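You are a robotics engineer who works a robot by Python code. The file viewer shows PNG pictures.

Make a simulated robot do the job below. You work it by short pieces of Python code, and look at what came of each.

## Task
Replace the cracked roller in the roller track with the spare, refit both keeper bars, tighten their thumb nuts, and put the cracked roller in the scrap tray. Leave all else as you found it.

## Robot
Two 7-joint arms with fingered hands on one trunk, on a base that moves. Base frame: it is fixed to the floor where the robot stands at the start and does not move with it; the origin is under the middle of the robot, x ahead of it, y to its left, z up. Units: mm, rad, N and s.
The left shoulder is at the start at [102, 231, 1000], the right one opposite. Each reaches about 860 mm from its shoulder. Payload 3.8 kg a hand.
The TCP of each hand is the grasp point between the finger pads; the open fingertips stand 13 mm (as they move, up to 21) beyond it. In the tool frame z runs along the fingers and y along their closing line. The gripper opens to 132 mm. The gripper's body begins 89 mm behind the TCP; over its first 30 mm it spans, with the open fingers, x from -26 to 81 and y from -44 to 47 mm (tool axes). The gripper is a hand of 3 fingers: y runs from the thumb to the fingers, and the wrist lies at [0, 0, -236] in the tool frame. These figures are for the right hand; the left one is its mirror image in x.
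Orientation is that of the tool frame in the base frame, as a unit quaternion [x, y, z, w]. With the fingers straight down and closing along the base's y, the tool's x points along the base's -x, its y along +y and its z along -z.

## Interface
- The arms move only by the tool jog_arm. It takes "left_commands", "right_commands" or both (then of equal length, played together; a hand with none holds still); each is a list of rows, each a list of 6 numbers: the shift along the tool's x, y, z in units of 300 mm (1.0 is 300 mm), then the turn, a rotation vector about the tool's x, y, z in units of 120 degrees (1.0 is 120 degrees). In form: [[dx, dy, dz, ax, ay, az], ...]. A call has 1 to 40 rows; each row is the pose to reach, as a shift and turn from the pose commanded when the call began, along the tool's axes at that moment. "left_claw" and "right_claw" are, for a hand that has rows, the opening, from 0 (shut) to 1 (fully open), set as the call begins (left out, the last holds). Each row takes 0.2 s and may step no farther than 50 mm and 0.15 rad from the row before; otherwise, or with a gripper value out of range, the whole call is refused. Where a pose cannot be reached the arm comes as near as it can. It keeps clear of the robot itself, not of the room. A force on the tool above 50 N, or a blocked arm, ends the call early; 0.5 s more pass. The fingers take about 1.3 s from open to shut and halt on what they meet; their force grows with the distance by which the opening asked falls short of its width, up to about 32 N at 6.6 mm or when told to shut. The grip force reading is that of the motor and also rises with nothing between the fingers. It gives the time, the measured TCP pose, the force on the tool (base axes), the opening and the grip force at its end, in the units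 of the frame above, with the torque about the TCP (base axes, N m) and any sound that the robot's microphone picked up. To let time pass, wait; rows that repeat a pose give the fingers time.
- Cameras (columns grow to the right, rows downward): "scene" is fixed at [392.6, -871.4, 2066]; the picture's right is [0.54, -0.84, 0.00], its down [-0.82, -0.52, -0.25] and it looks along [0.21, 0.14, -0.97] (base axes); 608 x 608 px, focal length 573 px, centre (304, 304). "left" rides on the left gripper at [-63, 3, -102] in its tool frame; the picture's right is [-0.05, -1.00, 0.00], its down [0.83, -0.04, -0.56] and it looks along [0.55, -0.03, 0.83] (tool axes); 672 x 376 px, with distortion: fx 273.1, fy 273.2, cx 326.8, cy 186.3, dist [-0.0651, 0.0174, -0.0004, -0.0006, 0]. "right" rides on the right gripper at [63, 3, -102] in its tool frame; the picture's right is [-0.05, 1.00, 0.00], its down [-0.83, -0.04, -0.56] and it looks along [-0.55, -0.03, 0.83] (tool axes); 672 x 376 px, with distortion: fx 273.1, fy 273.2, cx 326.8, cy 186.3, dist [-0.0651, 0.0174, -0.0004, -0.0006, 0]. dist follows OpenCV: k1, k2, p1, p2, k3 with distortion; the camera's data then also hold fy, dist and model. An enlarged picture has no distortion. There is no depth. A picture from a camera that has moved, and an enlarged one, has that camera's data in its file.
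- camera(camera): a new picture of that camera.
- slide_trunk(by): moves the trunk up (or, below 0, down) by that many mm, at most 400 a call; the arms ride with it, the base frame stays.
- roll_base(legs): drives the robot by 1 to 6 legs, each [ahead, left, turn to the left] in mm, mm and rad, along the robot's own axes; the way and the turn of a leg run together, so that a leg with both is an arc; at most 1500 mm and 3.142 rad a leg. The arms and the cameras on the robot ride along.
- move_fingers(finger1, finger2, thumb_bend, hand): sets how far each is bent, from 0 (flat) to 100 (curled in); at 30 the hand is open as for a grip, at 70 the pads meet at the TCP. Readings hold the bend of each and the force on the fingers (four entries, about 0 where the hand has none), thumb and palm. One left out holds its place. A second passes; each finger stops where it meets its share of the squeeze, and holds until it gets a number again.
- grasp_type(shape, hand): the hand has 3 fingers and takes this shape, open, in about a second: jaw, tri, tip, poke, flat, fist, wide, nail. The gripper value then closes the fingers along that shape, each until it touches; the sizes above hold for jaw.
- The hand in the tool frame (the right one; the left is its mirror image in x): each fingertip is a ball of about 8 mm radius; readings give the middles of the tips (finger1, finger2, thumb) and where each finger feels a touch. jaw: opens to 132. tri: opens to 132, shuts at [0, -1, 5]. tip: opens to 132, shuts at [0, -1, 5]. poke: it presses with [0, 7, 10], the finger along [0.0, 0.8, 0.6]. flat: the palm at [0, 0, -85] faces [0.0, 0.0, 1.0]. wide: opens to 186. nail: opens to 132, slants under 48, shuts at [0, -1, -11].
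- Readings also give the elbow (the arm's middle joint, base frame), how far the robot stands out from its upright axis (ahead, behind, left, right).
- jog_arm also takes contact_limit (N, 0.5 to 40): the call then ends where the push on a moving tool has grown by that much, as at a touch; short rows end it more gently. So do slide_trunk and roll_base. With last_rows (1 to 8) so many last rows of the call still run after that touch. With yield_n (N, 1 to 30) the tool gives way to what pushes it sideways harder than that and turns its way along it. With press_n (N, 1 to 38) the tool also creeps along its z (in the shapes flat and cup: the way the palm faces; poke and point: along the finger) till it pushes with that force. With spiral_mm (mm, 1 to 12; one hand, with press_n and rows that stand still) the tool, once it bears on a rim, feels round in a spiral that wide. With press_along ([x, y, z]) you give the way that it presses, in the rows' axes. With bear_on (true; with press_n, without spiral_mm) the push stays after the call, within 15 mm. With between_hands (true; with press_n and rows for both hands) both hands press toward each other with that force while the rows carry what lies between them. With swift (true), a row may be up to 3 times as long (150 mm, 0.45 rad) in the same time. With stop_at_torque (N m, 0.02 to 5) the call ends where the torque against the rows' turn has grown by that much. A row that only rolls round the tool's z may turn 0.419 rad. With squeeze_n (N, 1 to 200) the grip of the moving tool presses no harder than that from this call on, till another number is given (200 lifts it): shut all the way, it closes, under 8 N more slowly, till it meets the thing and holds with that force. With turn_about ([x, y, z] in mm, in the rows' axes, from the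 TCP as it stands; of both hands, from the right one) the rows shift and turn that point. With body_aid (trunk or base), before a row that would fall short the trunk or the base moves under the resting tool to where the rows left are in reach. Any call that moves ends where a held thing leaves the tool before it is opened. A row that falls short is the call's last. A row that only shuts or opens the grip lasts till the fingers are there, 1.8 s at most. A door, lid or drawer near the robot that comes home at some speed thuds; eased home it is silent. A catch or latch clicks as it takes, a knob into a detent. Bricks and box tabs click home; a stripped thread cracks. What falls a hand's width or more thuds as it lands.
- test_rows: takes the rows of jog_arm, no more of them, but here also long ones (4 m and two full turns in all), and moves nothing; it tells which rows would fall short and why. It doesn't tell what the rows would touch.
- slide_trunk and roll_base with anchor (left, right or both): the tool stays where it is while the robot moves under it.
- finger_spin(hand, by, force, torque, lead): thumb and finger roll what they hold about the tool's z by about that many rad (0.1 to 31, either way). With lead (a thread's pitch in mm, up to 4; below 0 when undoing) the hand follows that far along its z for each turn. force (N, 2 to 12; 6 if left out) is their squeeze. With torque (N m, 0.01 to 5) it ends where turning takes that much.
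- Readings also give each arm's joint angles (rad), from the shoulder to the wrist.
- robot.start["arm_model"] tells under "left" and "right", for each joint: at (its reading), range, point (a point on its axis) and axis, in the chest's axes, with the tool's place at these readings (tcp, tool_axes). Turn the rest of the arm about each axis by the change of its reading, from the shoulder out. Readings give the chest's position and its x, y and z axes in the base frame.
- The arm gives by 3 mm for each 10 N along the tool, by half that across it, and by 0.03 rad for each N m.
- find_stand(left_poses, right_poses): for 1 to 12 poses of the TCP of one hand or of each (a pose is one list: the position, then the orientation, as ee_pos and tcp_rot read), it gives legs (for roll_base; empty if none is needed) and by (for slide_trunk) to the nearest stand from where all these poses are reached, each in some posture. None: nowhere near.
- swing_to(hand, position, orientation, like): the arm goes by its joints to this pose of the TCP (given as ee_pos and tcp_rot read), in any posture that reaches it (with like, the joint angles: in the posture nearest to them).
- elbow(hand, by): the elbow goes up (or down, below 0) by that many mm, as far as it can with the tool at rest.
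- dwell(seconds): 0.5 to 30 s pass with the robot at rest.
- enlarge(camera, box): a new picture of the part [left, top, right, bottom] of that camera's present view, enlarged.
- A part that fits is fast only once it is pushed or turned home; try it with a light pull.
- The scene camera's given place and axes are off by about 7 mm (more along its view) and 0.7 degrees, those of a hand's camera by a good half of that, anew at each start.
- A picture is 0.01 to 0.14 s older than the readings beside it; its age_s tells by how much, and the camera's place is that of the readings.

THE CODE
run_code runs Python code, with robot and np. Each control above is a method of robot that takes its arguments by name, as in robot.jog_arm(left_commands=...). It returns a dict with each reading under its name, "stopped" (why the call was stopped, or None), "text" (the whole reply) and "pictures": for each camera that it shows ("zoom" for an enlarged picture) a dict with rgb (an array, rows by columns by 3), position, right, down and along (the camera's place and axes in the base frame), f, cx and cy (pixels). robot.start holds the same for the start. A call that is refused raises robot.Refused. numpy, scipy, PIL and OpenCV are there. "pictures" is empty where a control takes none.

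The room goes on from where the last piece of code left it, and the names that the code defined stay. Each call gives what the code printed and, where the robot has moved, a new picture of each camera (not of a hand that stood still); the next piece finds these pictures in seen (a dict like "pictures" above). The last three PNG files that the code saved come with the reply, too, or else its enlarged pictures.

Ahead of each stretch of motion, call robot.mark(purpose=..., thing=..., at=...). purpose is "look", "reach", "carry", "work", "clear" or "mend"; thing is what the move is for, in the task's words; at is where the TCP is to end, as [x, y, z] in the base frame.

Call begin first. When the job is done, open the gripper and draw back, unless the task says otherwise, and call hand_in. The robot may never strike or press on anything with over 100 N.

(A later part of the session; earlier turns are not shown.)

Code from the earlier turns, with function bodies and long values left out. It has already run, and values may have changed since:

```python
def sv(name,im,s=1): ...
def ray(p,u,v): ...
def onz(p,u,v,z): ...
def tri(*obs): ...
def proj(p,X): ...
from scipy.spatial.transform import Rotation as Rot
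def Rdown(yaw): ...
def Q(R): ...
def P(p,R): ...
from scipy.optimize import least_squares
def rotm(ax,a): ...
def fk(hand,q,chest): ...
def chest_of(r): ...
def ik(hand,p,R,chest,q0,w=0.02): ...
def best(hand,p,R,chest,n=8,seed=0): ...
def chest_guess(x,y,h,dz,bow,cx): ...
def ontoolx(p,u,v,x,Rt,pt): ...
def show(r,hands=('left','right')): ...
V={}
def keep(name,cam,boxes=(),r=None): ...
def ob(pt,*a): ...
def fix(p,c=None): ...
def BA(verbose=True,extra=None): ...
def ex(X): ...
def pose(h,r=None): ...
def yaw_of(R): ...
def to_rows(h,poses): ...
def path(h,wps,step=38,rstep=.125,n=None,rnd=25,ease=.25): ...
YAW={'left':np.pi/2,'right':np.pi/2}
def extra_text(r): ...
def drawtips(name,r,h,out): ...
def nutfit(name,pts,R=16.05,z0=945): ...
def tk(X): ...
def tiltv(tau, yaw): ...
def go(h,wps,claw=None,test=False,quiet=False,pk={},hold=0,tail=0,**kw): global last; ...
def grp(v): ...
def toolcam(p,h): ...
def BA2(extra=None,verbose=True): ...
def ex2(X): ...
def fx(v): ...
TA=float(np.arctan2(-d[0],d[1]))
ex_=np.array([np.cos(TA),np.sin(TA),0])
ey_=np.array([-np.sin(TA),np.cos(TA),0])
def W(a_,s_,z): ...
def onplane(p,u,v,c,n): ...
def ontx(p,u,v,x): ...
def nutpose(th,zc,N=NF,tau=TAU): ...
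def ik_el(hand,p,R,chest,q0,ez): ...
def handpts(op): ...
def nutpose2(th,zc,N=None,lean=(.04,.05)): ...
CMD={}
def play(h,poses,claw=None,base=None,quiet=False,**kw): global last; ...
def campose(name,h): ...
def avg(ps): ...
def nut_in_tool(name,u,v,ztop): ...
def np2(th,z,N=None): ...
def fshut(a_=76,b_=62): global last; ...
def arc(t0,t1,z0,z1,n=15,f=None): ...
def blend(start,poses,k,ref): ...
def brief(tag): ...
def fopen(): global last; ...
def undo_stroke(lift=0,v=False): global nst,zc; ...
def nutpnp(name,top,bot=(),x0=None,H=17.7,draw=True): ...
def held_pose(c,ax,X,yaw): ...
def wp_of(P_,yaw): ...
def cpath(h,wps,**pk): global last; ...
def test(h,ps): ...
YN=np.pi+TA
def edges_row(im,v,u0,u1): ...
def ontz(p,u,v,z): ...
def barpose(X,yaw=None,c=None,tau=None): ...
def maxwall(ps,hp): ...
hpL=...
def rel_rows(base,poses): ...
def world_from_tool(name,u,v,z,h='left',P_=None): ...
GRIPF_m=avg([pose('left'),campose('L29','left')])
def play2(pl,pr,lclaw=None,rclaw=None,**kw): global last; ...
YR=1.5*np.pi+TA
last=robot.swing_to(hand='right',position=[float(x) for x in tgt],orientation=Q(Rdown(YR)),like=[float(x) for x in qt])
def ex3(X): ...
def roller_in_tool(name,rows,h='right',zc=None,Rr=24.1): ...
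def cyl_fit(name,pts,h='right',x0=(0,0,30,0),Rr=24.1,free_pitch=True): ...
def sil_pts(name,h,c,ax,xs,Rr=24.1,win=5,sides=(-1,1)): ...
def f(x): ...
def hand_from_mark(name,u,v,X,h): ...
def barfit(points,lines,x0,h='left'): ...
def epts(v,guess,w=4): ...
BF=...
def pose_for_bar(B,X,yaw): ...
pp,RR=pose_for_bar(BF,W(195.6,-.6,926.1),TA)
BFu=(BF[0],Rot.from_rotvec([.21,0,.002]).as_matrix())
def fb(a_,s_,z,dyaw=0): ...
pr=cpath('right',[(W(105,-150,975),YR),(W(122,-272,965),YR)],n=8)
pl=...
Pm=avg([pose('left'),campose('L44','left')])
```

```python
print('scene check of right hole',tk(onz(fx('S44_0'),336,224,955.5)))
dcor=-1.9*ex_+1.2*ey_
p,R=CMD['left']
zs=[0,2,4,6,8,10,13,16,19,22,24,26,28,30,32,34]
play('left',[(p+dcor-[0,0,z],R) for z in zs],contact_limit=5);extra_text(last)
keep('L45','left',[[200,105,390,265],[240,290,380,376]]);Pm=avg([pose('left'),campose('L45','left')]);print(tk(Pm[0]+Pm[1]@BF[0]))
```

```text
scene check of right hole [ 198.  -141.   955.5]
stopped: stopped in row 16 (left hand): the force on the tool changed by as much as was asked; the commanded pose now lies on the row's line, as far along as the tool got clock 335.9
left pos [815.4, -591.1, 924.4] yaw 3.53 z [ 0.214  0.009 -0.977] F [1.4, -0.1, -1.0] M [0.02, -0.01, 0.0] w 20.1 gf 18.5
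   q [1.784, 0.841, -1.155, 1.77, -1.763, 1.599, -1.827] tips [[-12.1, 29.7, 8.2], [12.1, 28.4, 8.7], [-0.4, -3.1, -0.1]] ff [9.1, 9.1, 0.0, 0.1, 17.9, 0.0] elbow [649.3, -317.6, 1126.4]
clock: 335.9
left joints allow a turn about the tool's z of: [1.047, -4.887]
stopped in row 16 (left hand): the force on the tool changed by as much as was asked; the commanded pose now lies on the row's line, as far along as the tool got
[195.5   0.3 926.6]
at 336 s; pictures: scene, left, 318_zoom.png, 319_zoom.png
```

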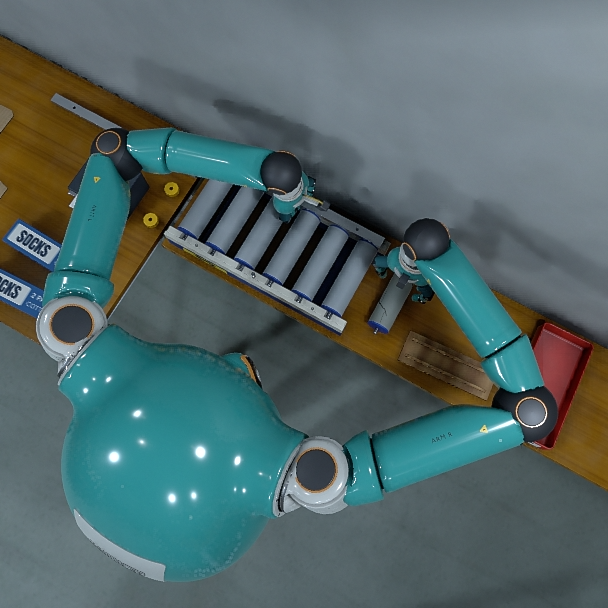

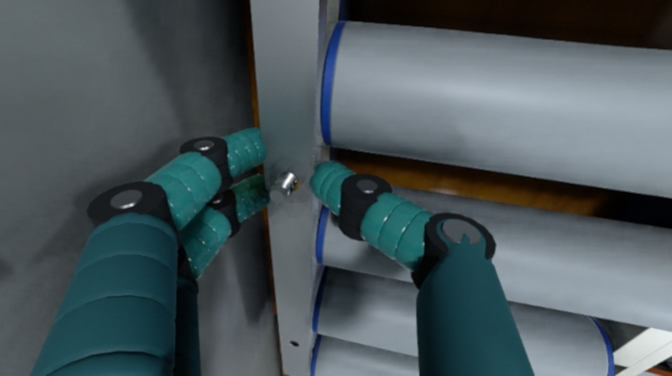

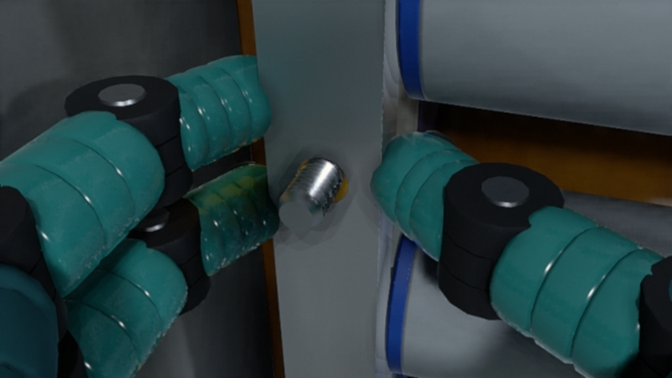

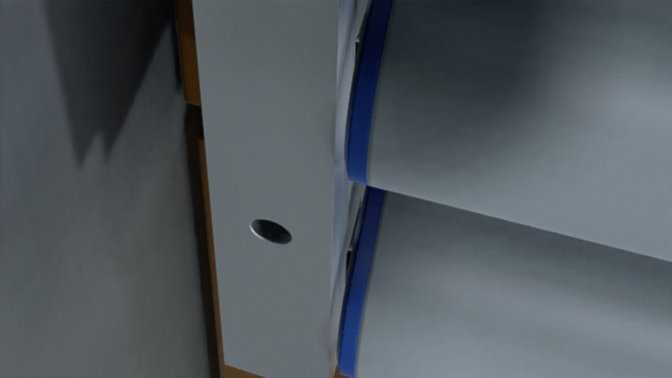

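```python
CMD['left']=Pm
h0=world_from_tool('L26_0',334.5,112,870.5);h1=world_from_tool('L26',317,308,870.5);h2=world_from_tool('L43_1',408.5,21,870.5);h3=world_from_tool('L43_1',389.5,255,870.5)
print(tk(h0),tk(h1),tk(h2),tk(h3))
robot.mark(purpose='clear',thing='far keeper bar',at=list(Pm[0]+[-8,0,50]))
last=robot.move_fingers(finger1=53,finger2=53,thumb_bend=68.3,hand='left');brief('open')
keep('L46','left',[[200,105,390,265],[240,290,380,376]]);keep('S46','scene',[[310,190,400,280]]);
```

```text
[161.8 447.5 870.5] [161.4 308.6 870.5] [162.5 447.  870.5] [163.  587.8 870.5]
open None t 337.1 [815.3, -591.1, 924.3] F [-0.6, 0.2, 0.4] M [0.03, -0.01, 0.06] ff [0.1, 0.0, 0.0, 0.0, 0.0, 0.0] w 34.6 [[36.3, 4.9], [35.9, 6.4], [-12.2, 4.2]]
at 337 s; pictures: scene, left, 323_zoom.png, 324_zoom.png, 326_zoom.png
```

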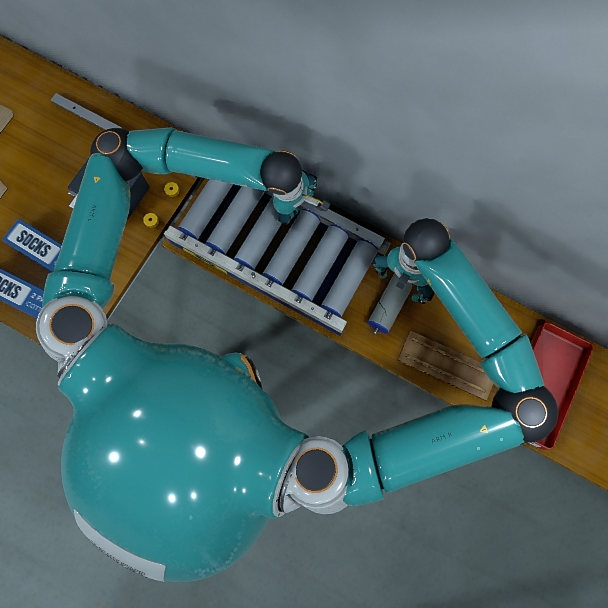

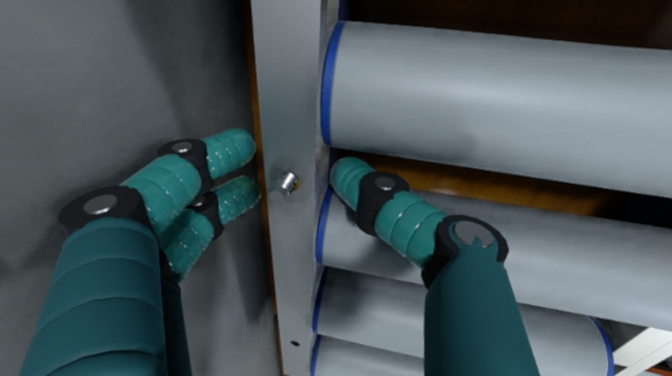

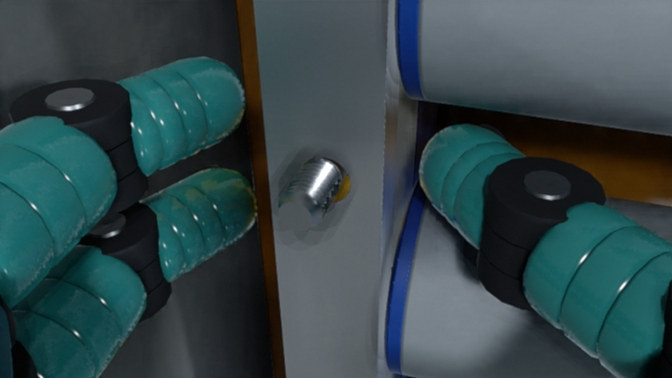

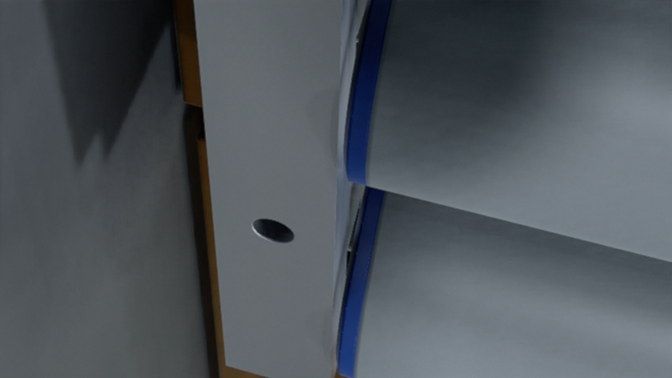

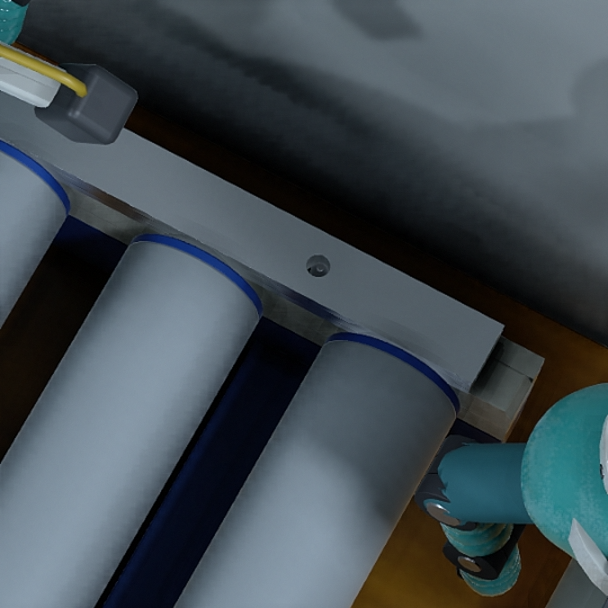

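```python
def nb(X,yaw,tau=.04):
    R=Rdown(yaw)@Rot.from_rotvec([-tau,0,0]).as_matrix();return np.array(X,float)-R@np.array([0,0,4.5]),R
YB=np.pi+TA-.003
p,R=CMD['left']
play('left',[(p+[0,0,z],R) for z in(5,16,32)],quiet=True)
robot.mark(purpose='reach',thing='near keeper bar',at=list(W(162,447,874)))
YAW['left']=TA
ps=cpath('left',[wp_of(barpose(W(160,20,982)),TA),(W(140,110,978),TA+.9),(W(140,300,975),YN-.9),wp_of(nb(W(160,442,950),YB),YB),wp_of(nb(W(162.1,447.3,915),YB),YB),wp_of(nb(W(162.1,447.3,876),YB),YB)],rnd=18,rstep=.145,ease=.12)
print(maxwall(ps,hpL));t=robot.test_rows(left_commands=rel_rows(CMD['left'],ps))['text'];print(len(ps),t)
if t.startswith('every row'):
    YAW['left']=YB
    play('left',ps,claw=38/132)
    keep('L47','left',[[230,105,420,265]])
    Pm=avg([pose('left'),campose('L47','left')]);print(tk(Pm[0]),tk(CMD['left'][0]))
```

```text
228.2398614909027
27 every row is in reach
left fingertips at the last pose, as now bent (base frame): [[733.0, -135.0, 877.0], [735.0, -159.0, 876.0], [782.0, -145.0, 876.0]]
stopped: None clock 343.9
left pos [769.7, -145.6, 879.9] yaw -176.67 z [-0.045 -0.001 -0.999] F [-0.4, -0.4, 0.3] M [-0.02, -0.01, 0.0] w 37.5 gf 0.0
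   q [1.412, 1.534, -1.131, 1.3, -1.429, 1.496, 0.117] tips [[-11.7, 26.3, 5.3], [12.0, 27.2, 6.1], [0.6, -27.2, 4.3]] ff [0.0, 0.0, 0.1, 0.1, 0.1, 0.0] elbow [481.8, -153.5, 1147.8]
[161.2 447.6 880.1] [162.3 447.3 880.5]
at 344 s; pictures: scene, left, 332_zoom.png
```

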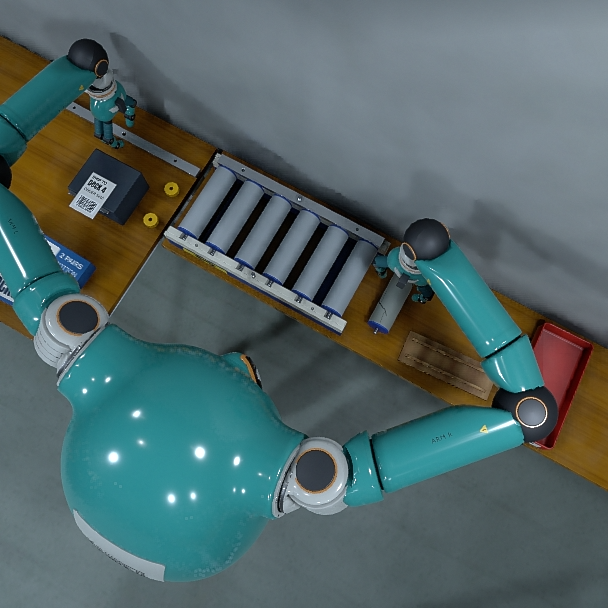

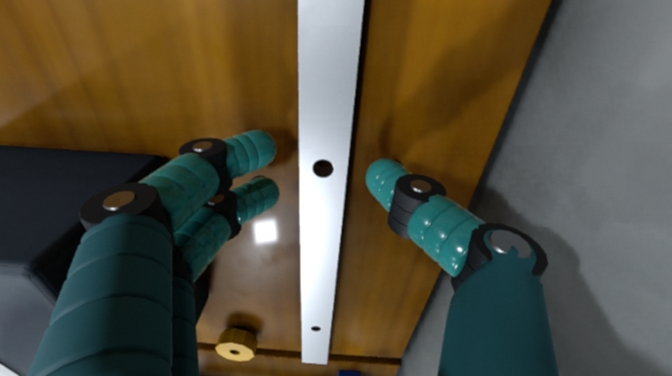

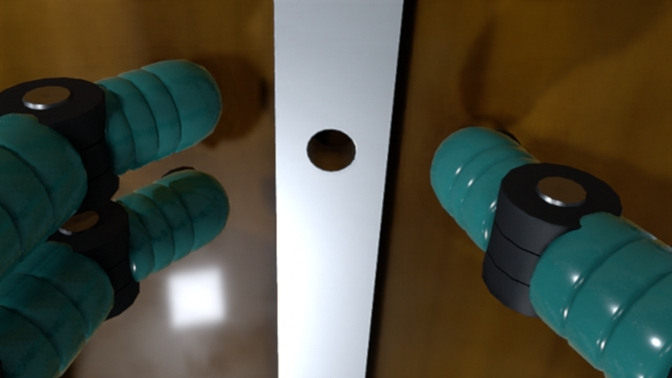

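```python
print('hole',tk(world_from_tool('L47_0',331,150,870.5)))
p,R=CMD['left']
play('left',[(p+.8*ex_-[0,0,z],R) for z in(3,5.5,7.3,7.3,7.3)]);print([l for l in last['text'].split('\n') if 'mean' in l or 'touch' in l])
play('left',[CMD['left']]*4,claw=0,squeeze_n=22);print(last.get('left_touch'))
keep('L48','left',[[230,105,420,265]]);
```

```text
hole [161.3 448.1 870.5]
stopped: None clock 344.9
left pos [771.6, -145.2, 875.4] yaw -176.76 z [-0.038 -0.002 -0.999] F [-0.6, 1.1, 5.3] M [0.02, -0.13, 0.01] w 37.6 gf 0.0
   q [1.403, 1.529, -1.131, 1.299, -1.433, 1.477, 0.117] tips [[-11.7, 26.3, 5.3], [12.0, 27.2, 6.1], [-0.1, -27.2, 4.1]] ff [0.0, 0.1, 0.0, 0.1, 5.2, 0.0] elbow [483.4, -154.5, 1146.0]
['left_mean force: [0.28, 0.69, 5.41]', 'left_touch: [-, -, [-0.4, -29.9, 13.4]]', 'right_mean force: [-0.42, 0.07, -0.03]']
stopped: None clock 346.9
left pos [772.5, -146.3, 873.8] yaw -176.76 z [-0.042 -0.001 -0.999] F [2.0, 0.2, 3.8] M [-0.03, -0.06, 0.02] w 18.9 gf 22.1
   q [1.403, 1.525, -1.131, 1.295, -1.433, 1.478, 0.117] tips [[-11.7, 16.1, 5.0], [11.9, 15.8, 4.0], [0.6, -17.3, 2.9]] ff [10.7, 8.8, 0.1, 0.0, 22.1, 0.0] elbow [487.7, -158.2, 1146.9]
[[-11.5, 10.5, 5.3], [12.6, 11.0, 5.2], [1.0, -10.6, 4.5]]
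at 347 s; pictures: scene, left, 337_zoom.png
```

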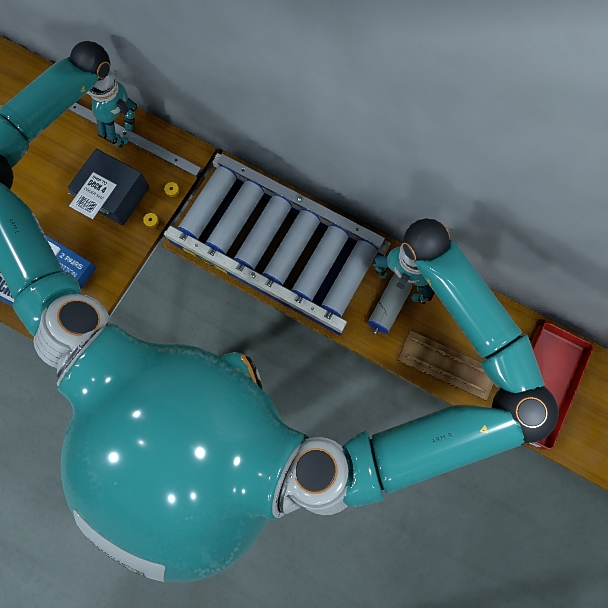

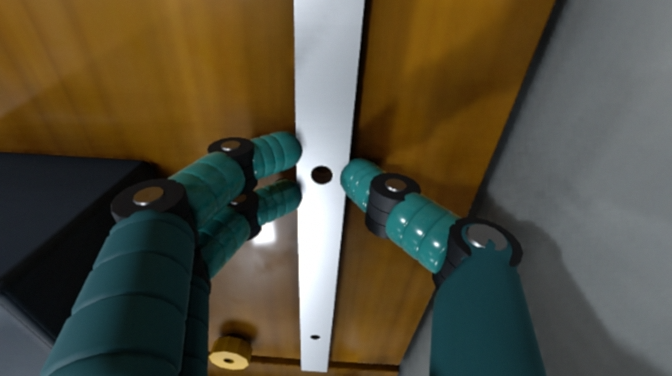

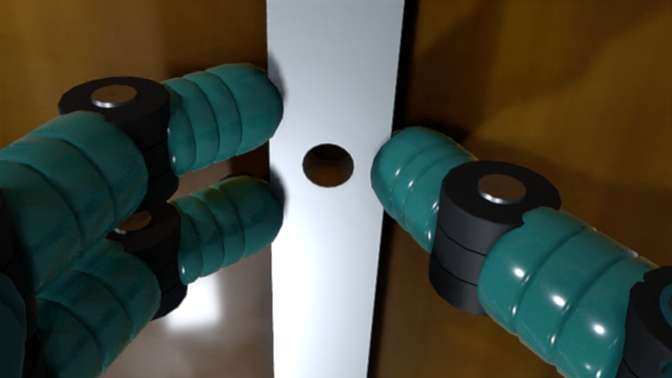

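```python
robot.mark(purpose='carry',thing='near keeper bar',at=list(W(0,0,930)))
p,R=CMD['left']
play('left',[(p+[0,0,z],R) for z in(3,7,12,16)]);print(last.get('left_touch'))
keep('L49','left',[[230,105,420,265],[250,290,390,376],[250,0,410,90]]);
```

```text
stopped: None clock 348.2
left pos [771.2, -144.4, 888.5] yaw -176.76 z [-0.048 -0.001 -0.999] F [0.2, 0.1, -3.2] M [0.01, 0.0, -0.01] w 13.5 gf 22.0
   q [1.422, 1.538, -1.122, 1.299, -1.429, 1.511, 0.115] tips [[-11.9, 11.0, 4.0], [12.4, 11.1, 2.8], [-0.5, -12.4, 2.3]] ff [8.9, 7.2, 0.0, 0.1, 22.2, 0.1] elbow [485.5, -154.4, 1152.9]
[[-11.4, 5.4, 4.4], [11.8, 5.5, 4.9], [0.2, -13.8, 12.4]]
at 348 s; pictures: scene, left, 341_zoom.png, 342_zoom.png, 343_zoom.png
```

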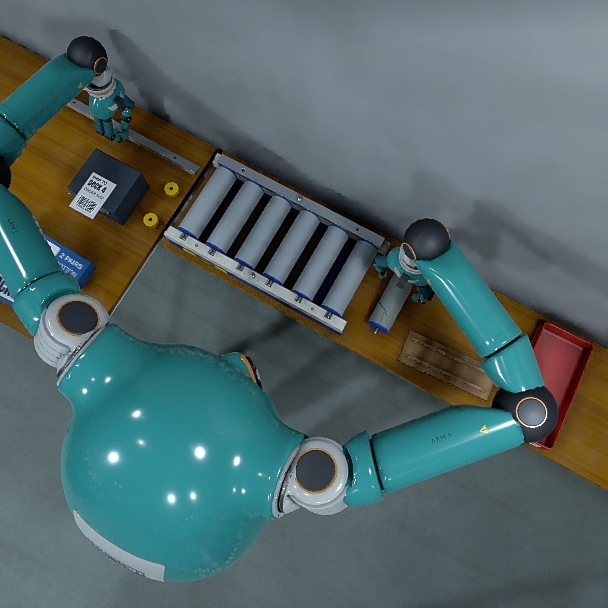

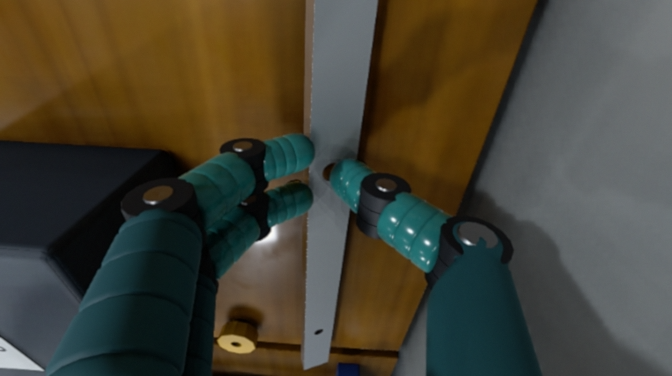

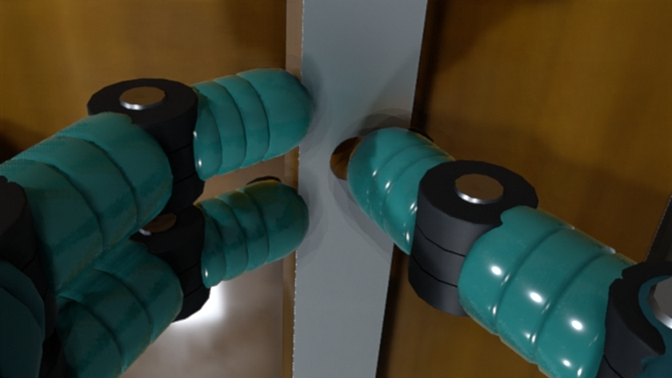

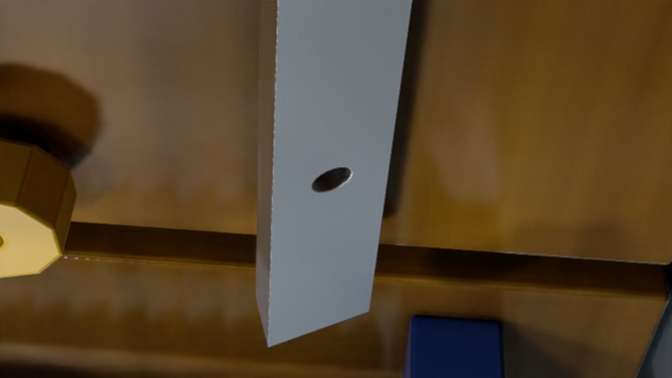

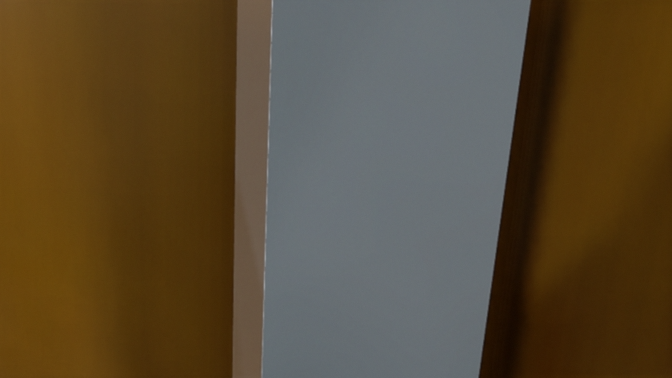

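```python
BN=barfit([('L49_1',(332,179.5),(140,0,0)),('L49_1',(268,346),(200,11,0)),('L49_1',(369,312),(200,-11,0))],
 [('L49_2',epts('L49_2',[(272,20),(267,190),(262,360)]),(11,0)),('L49_2',epts('L49_2',[(528,20),(504,190),(481,360)]),(-11,0)),('L49_2',epts('L49_2',[(237,20),(233,360)]),(11,10))],[0,-3,10,-.6,0,0])
Pm=avg([pose('left'),campose('L49','left')])
for X in [(s_,y,z) for s_ in(-200,200) for y in(-11,11) for z in(0,10)]: print(X,tk(Pm[0]+Pm[1]@(BN[0]+BN[1]@np.array(X))))
```

```text
bar in tool [ 0.25 -5.01  7.81] [-0.324 -0.009  0.016] res [-0.1, 0.1, -0.1, 0.3, 0.2, -0.4, -0.1, -0.0, -0.2, -0.0, 0.1, -0.1, 0.1, 0.3] sd [1.014 0.041 0.352 0.007 0.002 0.001]
(-200, -11, 0) [181.4 647.6 878.1]
(-200, -11, 10) [177.8 647.7 868.8]
(-200, 11, 0) [160.9 647.9 886.1]
(-200, 11, 10) [157.3 648.  876.7]
(200, -11, 0) [174.4 247.6 875.8]
(200, -11, 10) [170.7 247.7 866.5]
(200, 11, 0) [153.9 247.9 883.8]
(200, 11, 10) [150.2 248.1 874.5]
at 348 s; pictures: none, as the robot has not moved
```

```python
robot.mark(purpose='mend',thing='near keeper bar',at=list(W(162,447,878)))
p,R=CMD['left']
play('left',[(p-[0,0,z],R) for z in(3,6,8)],quiet=True);brief('down')
p,R=CMD['left']
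play('left',[(p-[0,0,z],R) for z in(1.5,2.5,2.5)],claw=42/132,quiet=True);brief('open')
keep('L50','left',[[230,105,420,265]])
ps=cpath('left',[(W(160,447,915),YB),(W(138,447,962),YB)],rnd=14)
play('left',ps,quiet=True)
last=robot.grasp_type(shape='nail',hand='left');show(last,('left',))
keep('L51','left',[[250,50,410,140],[250,190,410,280]]);
```

```text
down None t 349.0 [771.1, -144.6, 880.7] F [0.2, 0.5, -1.0] M [-0.02, 0.04, -0.02] ff [9.0, 7.7, 0.0, 0.0, 22.5, 0.0] w 13.5 [[11.0, 4.0], [11.1, 2.8], [-12.4, 2.3]]
open None t 350.0 [770.7, -144.5, 878.1] F [0.3, -0.1, -0.8] M [-0.02, -0.02, -0.01] ff [0.1, 0.0, 0.0, 0.0, 0.0, 0.0] w 40.7 [[25.9, 4.9], [27.0, 5.1], [-29.4, 4.3]]
stopped: None clock 351.9
left pos [746.5, -147.4, 961.7] yaw -176.84 z [-0.008 -0.    -1.   ] F [0.6, -0.5, 0.0] M [-0.04, -0.02, 0.0] w 124.8 gf 0.0
   q [1.475, 1.677, -1.049, 1.433, -1.386, 1.607, 0.154] tips [[-12.3, 74.2, 6.2], [11.7, 71.8, 5.4], [-0.5, -72.8, 5.0]] ff [0.0, 0.0, 0.0, 0.1, 0.0, 0.1] elbow [451.0, -150.2, 1182.8]
at 352 s; pictures: scene, left, 348_zoom.png, 352_zoom.png, 353_zoom.png
```

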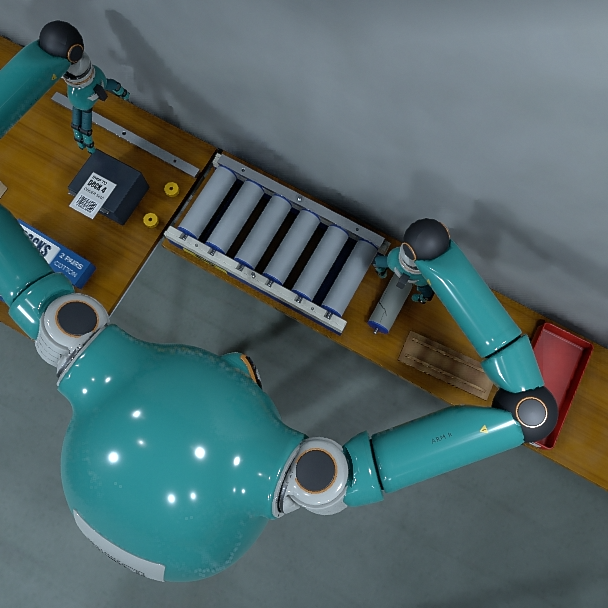

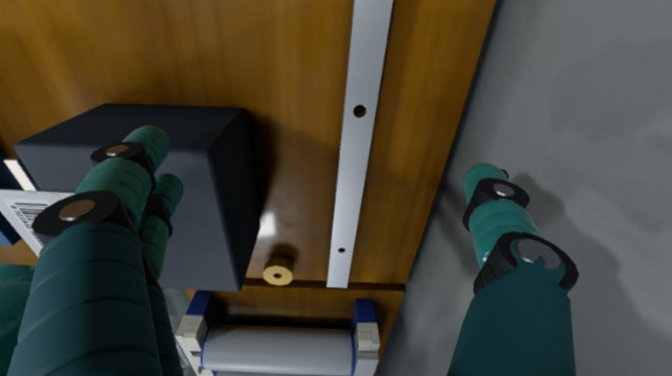

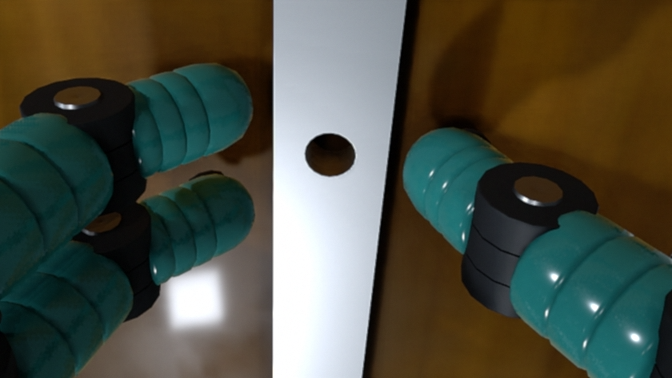

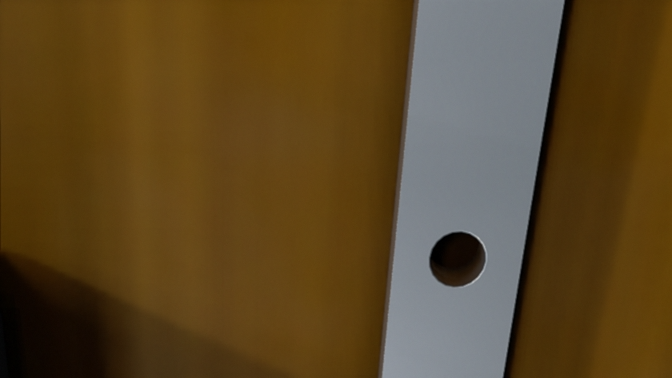

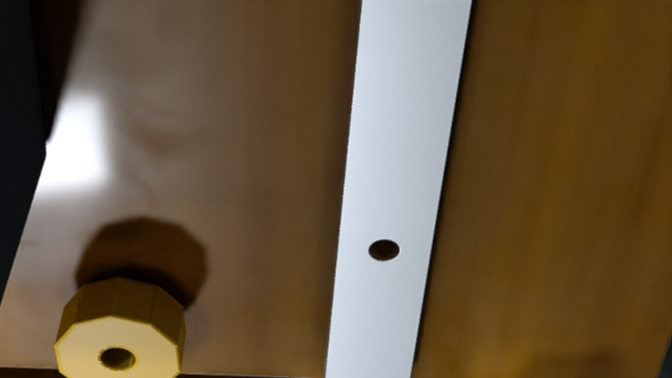

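```python
h0=world_from_tool('L51_0',458,259.5,870.5);h1=world_from_tool('L51_1',384,250,870.5);h2=world_from_tool('L50_0',330,154.5,870.5);print(tk(h0),tk(h1),tk(h2))
d=h0-h1;YB=np.pi+np.arctan2(-d[0],d[1]);print(YB-np.pi-TA)
HB=(h0+h2)/2
p,R=CMD['left']
ps=[(p+[0,0,-1],R),(p+[1,0,-3],R),(p+[3,0,-7],R)]
CMD_=CMD['left'];CMD['left']=ps[-1];ps+=cpath('left',[(np.r_[HB[:2],925],YB),(np.r_[HB[:2],884],YB)],step=22,rnd=12);CMD['left']=CMD_
play('left',ps+[ps[-1]],claw=34/132)
keep('L52','left',[[230,105,420,265]]);
```

```text
[162.3 447.5 870.5] [159.7 307.8 870.5] [162.7 448.6 870.5]
-0.018663147816171614
stopped: None clock 354.3
left pos [769.5, -143.5, 885.9] yaw -177.73 z [-0.001  0.004 -1.   ] F [0.9, -0.6, 0.4] M [0.01, -0.02, -0.03] w 33.7 gf 0.2
   q [1.377, 1.564, -1.107, 1.351, -1.435, 1.445, 0.117] tips [[-12.1, 24.1, -10.5], [12.0, 23.4, -10.8], [-0.3, -27.0, -11.1]] ff [0.0, 0.1, 0.0, 0.0, 0.1, 0.0] elbow [472.0, -153.9, 1153.4]
at 354 s; pictures: scene, left, 357_zoom.png
```

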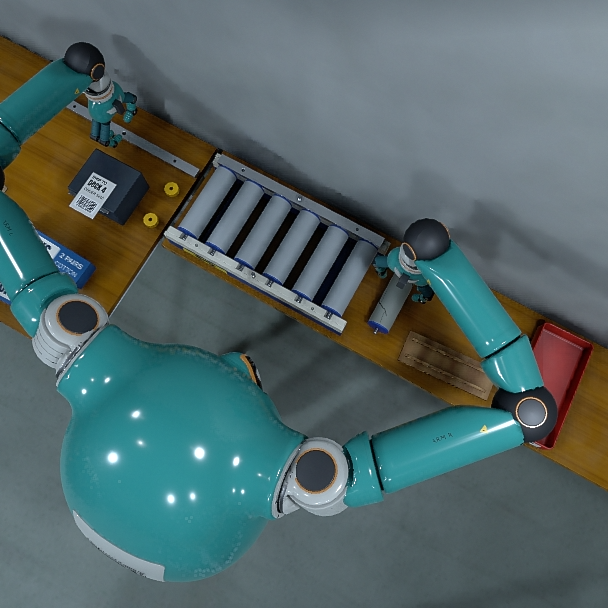

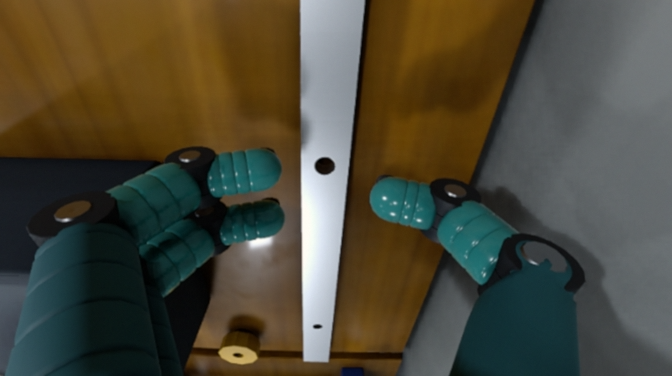

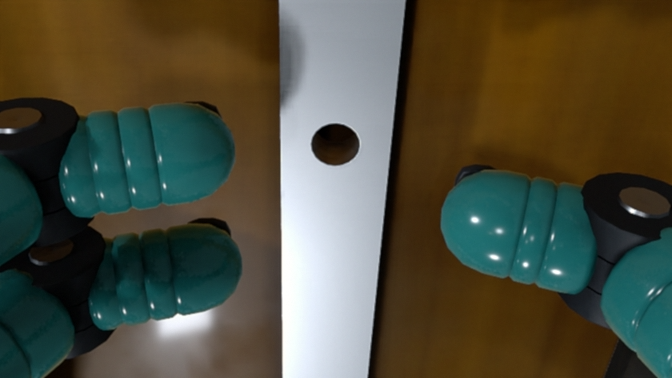

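```python
keep('L53','left',[[250,135,310,169],[355,160,415,194]])
pl=fix(toolcam(V['L52_0'],'left'))
for hw in(3,4,5,6): print(hw,ontx(pl,216,107,-12-hw),ontx(pl,228,226,12-hw),ontx(pl,464,168,-hw))
pl=fix(toolcam(V['L52'],'left'));print('joints',ontx(pl,190,156,-22),ontx(pl,73,211,-22),ontx(pl,455,190,-11),ontx(pl,541,252,-11))
```

```text
3 [-15.   18.6  -2.8] [ 9.  17.9 -3.3] [ -3.  -24.6   0.7]
4 [-16.   18.2  -4.7] [ 8.  17.6 -4.6] [ -4.  -24.2  -0.9]
5 [-17.   17.8  -6.7] [ 7.  17.4 -5.9] [ -5.  -23.8  -2.5]
6 [-18.   17.4  -8.7] [ 6.  17.1 -7.2] [ -6.  -23.4  -4.2]
joints [-22.   40.9 -22.6] [-22.   56.6 -50.6] [-11.  -46.8 -19.6] [-11.  -59.9 -48. ]
at 354 s; pictures: 360_zoom.png, 361_zoom.png
```

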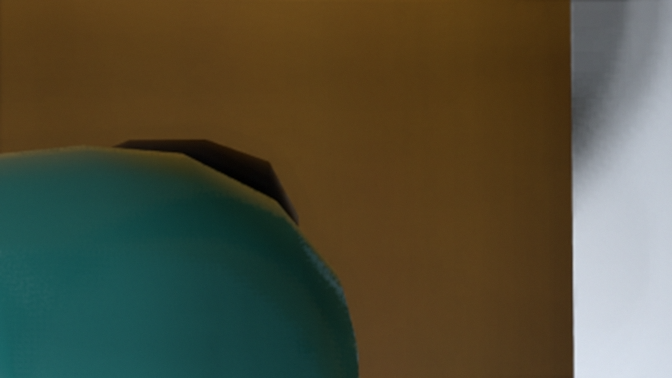

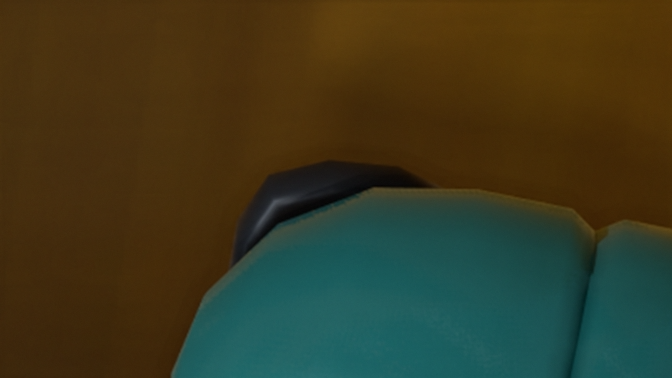

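```python
Pm=avg([pose('left'),campose('L52','left')]);hw_=world_from_tool('L52_0',335.5,144.5,870.5,P_=Pm);ht=Pm[1].T@(hw_-Pm[0]);print(ht)
robot.mark(purpose='mend',thing='near keeper bar',at=[float(hw_[0]),float(hw_[1]),860])
p,R=CMD['left'];sh=R@np.array([ht[0],ht[1]+1.3,0]);dz=Pm[0][2]-863
play('left',[(p+sh*min(1,u*2)-[0,0,dz*u],R) for u in(.3,.6,.85,1)],quiet=True);brief('low')
last=robot.jog_arm(left_commands=[[0.]*6]*7,press_n=3);brief('press');print(last.get('left_touch'));extra_text(last)
keep('L54','left',[[230,125,420,285]]);
```

```text
[ 0.749 -1.462 13.977]
low None t 355.5 [769.5, -144.0, 862.6] F [0.3, 0.0, -0.1] M [0.0, 0.01, 0.03] ff [0.0, 0.0, 0.0, 0.0, 0.0, 0.0] w 33.7 [[25.2, -10.1], [25.0, -11.1], [-25.8, -11.4]]
press None t 357.1 [770.0, -145.5, 857.0] F [-0.3, 0.4, 4.1] M [0.02, 0.0, 0.02] ff [1.6, 1.3, 0.1, 0.0, 0.3, 0.1] w 34.3 [[25.2, -10.1], [25.0, -11.1], [-25.8, -11.4]]
[[-9.7, 19.7, -2.7], [13.9, 20.2, -3.0], None]
clock: 357.1
left joints allow a turn about the tool's z of: [3.142, -2.793]
at 357 s; pictures: scene, left, 365_zoom.png
```

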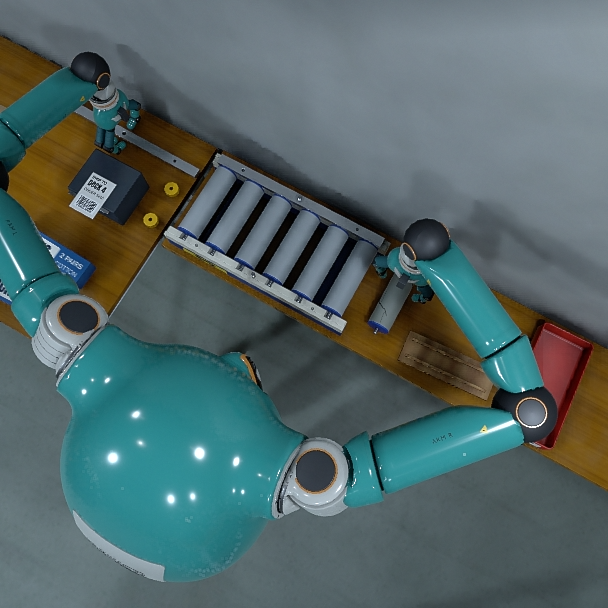

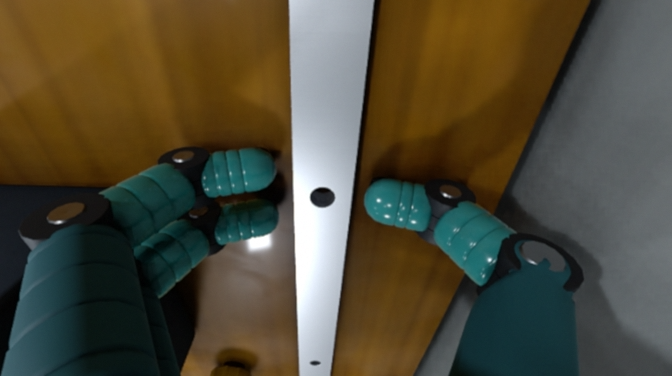

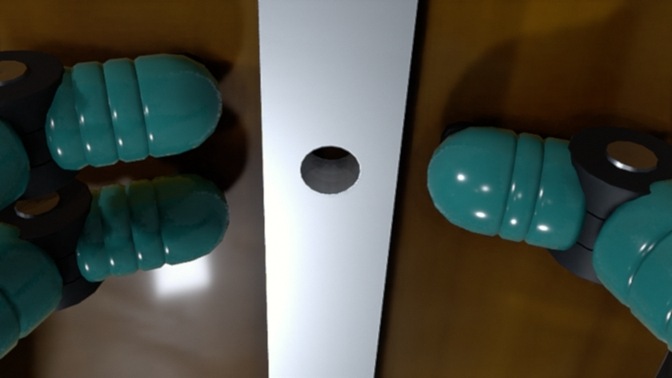

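```python
last=robot.jog_arm(left_commands=[[0.]*6]*4,left_claw=0,squeeze_n=10,press_n=3);brief('shut');print(last.get('left_touch'))
keep('L55','left',[[230,125,420,285]]);CMD['left']=avg([pose('left'),campose('L55','left')])
robot.mark(purpose='carry',thing='near keeper bar',at=list(W(0,0,913)))
p,R=CMD['left']
play('left',[(p+[0,0,z],R) for z in(4,10,17,24)]);print(last.get('left_touch'))
keep('L56','left',[[230,125,420,285],[250,290,390,376],[250,0,410,90]]);
```

```text
shut None t 358.4 [771.0, -145.1, 856.7] F [-2.1, 0.2, 1.2] M [0.03, 0.01, 0.02] ff [3.8, 3.0, 0.0, 0.1, 4.6, 0.0] w 19.8 [[15.8, -11.7], [16.9, -12.0], [-18.6, -12.9]]
[[-11.8, 12.6, -8.3], [11.6, 11.4, -10.6], [0.1, -11.0, -13.7]]
stopped: None clock 359.6
left pos [771.2, -144.9, 879.6] yaw -177.73 z [-0.001  0.001 -1.   ] F [0.0, -0.2, -2.5] M [0.03, 0.0, 0.0] w 16.2 gf 10.3
   q [1.365, 1.557, -1.1, 1.349, -1.442, 1.438, 0.12] tips [[-12.2, 15.0, -9.8], [12.4, 16.2, -9.6], [0.6, -19.2, -11.8]] ff [4.2, 4.3, 0.0, 0.0, 8.5, 0.1] elbow [475.6, -152.7, 1150.4]
[[-11.2, 9.4, -11.1], [11.7, 10.5, -11.5], [0.0, -11.2, -11.5]]
at 360 s; pictures: scene, left, 372_zoom.png, 373_zoom.png, 374_zoom.png
```

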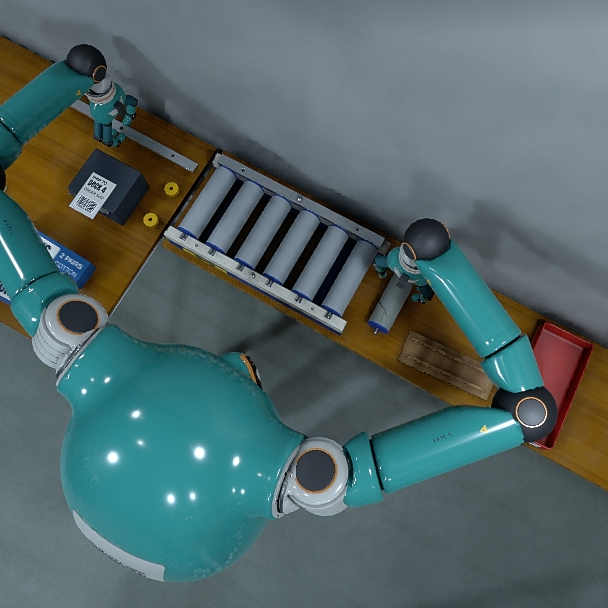

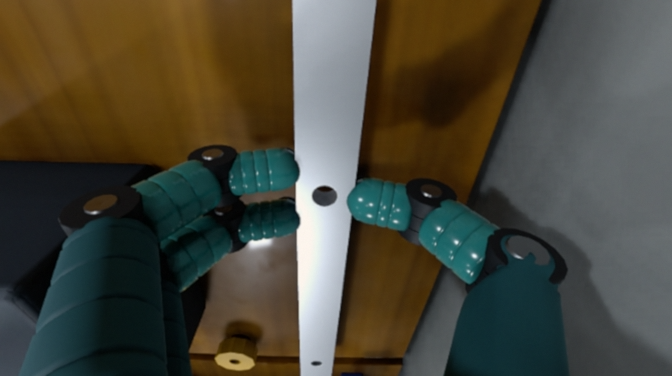

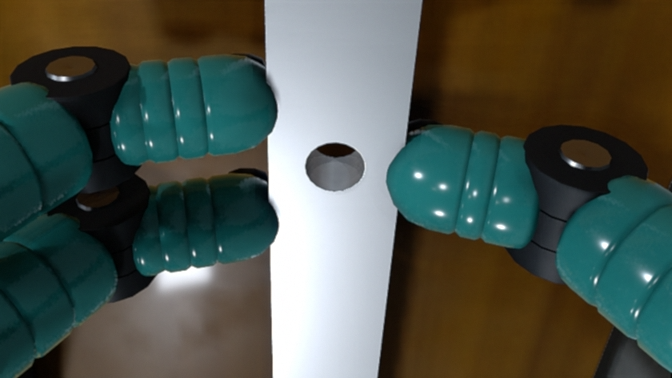

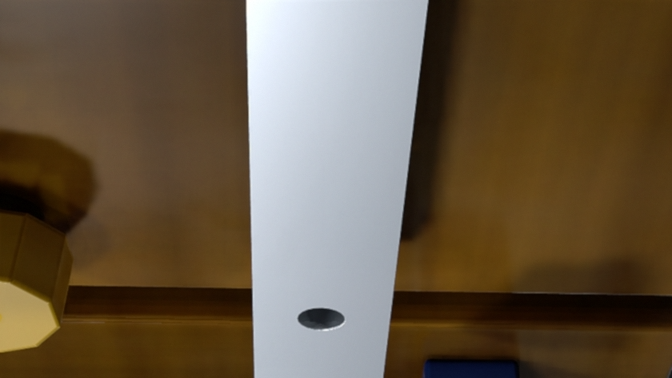

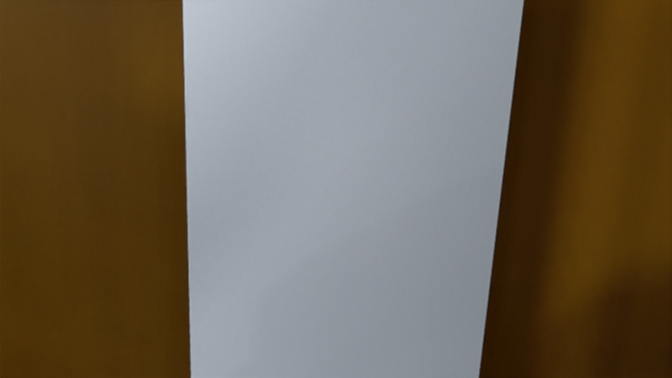

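```python
def fitN(n):
    return barfit([(n+'_0',hc,(0,0,0)),(n+'_1',pc,(140,0,0))],
     [(n+'_2',epts(n+'_2',[(183,20),(187,190),(190,360)],6),(11,0)),(n+'_2',epts(n+'_2',[(521,20),(502,190),(481,360)],6),(-11,0)),
      (n+'_1',epts(n+'_1',[(246,20),(250,190),(254,360)],6),(11,0)),(n+'_1',epts(n+'_1',[(426,20),(405,200),(387,360)],6),(-11,0))],[0,-1,-13,0,0,0])
hc=(335,167);pc=(321,319);BN=fitN('L56')
rv=Rot.from_matrix(BN[1]).as_rotvec();BNu=(BN[0],Rot.from_rotvec([0,rv[1],rv[2]]).as_matrix())
def nbp(a_,s_,z): return pose_for_bar(BNu,W(a_,s_,z),np.pi+TA)
ps=cpath('left',[wp_of(nbp(162,440,985),YN),wp_of(nbp(8,25,985),YN),wp_of(nbp(0,-.3,965),YN),wp_of(nbp(0,-.3,955),YN)],rnd=16,step=34)
test('left',ps)
play('left',ps);print(last.get('left_touch'))
keep('L57','left',[[230,125,420,285],[250,290,390,376],[250,0,410,90]]);keep('S57','scene',[[280,270,360,350],[160,205,240,285]]);
sv('t.png',V['L57_0']['rgb'])
```

```text
bar in tool [ -1.2   -1.55 -12.49] [0.049 0.013 0.   ] res [-0.1, -0.0, 0.2, 0.1, -0.0, -0.1, 0.0, 0.1, 0.0, -0.0, 0.0, 0.0, 0.2, -0.2, -0.2, -0.1] sd [0.295 0.121 0.273 0.087 0.002 0.001]
21 every row is in reach
left fingertips at the last pose, as now bent (base frame): [[615.0, -590.0, 953.0], [616.0, -614.0, 952.0], [650.0, -600.0, 954.0]]
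stopped: None clock 364.3
left pos [630.9, -602.0, 941.5] yaw -176.84 z [-0.007  0.013 -1.   ] F [-0.3, -0.3, -2.7] M [0.0, -0.01, -0.01] w 16.2 gf 10.0
   q [1.829, 0.901, -1.124, 2.239, -1.431, 1.662, 1.752] tips [[-12.7, 14.8, -11.4], [12.7, 14.7, -10.4], [0.6, -19.2, -11.8]] ff [5.0, 4.1, 0.0, 0.0, 9.0, 0.0] elbow [640.8, -305.8, 1152.4]
[[-10.7, 9.9, -11.3], [11.7, 8.6, -10.0], [0.6, -13.2, -12.2]]
at 364 s; pictures: scene, left, t.png
```

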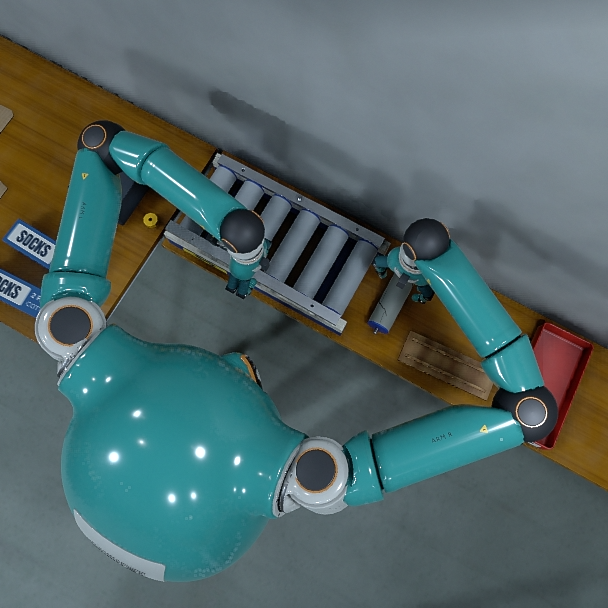

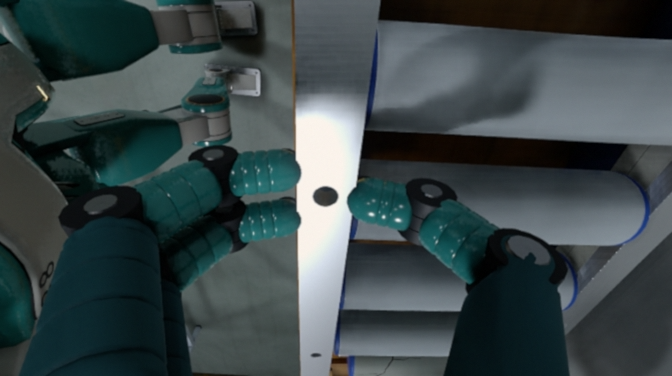

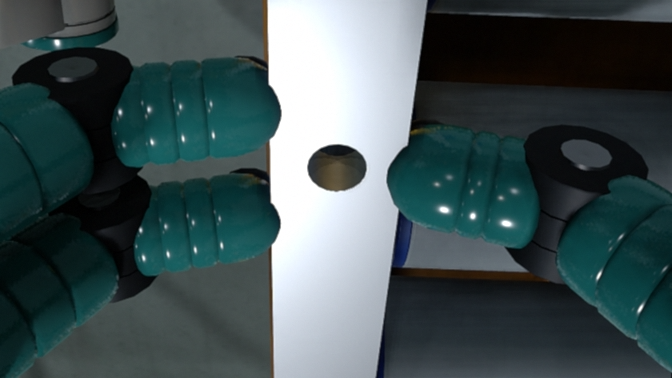

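```python
sv('a.png',V['L57_1']['rgb']);sv('b.png',V['S57_0']['rgb']);sv('c.png',V['S57_1']['rgb'])
```

```text
at 364 s; pictures: a.png, b.png, c.png
```

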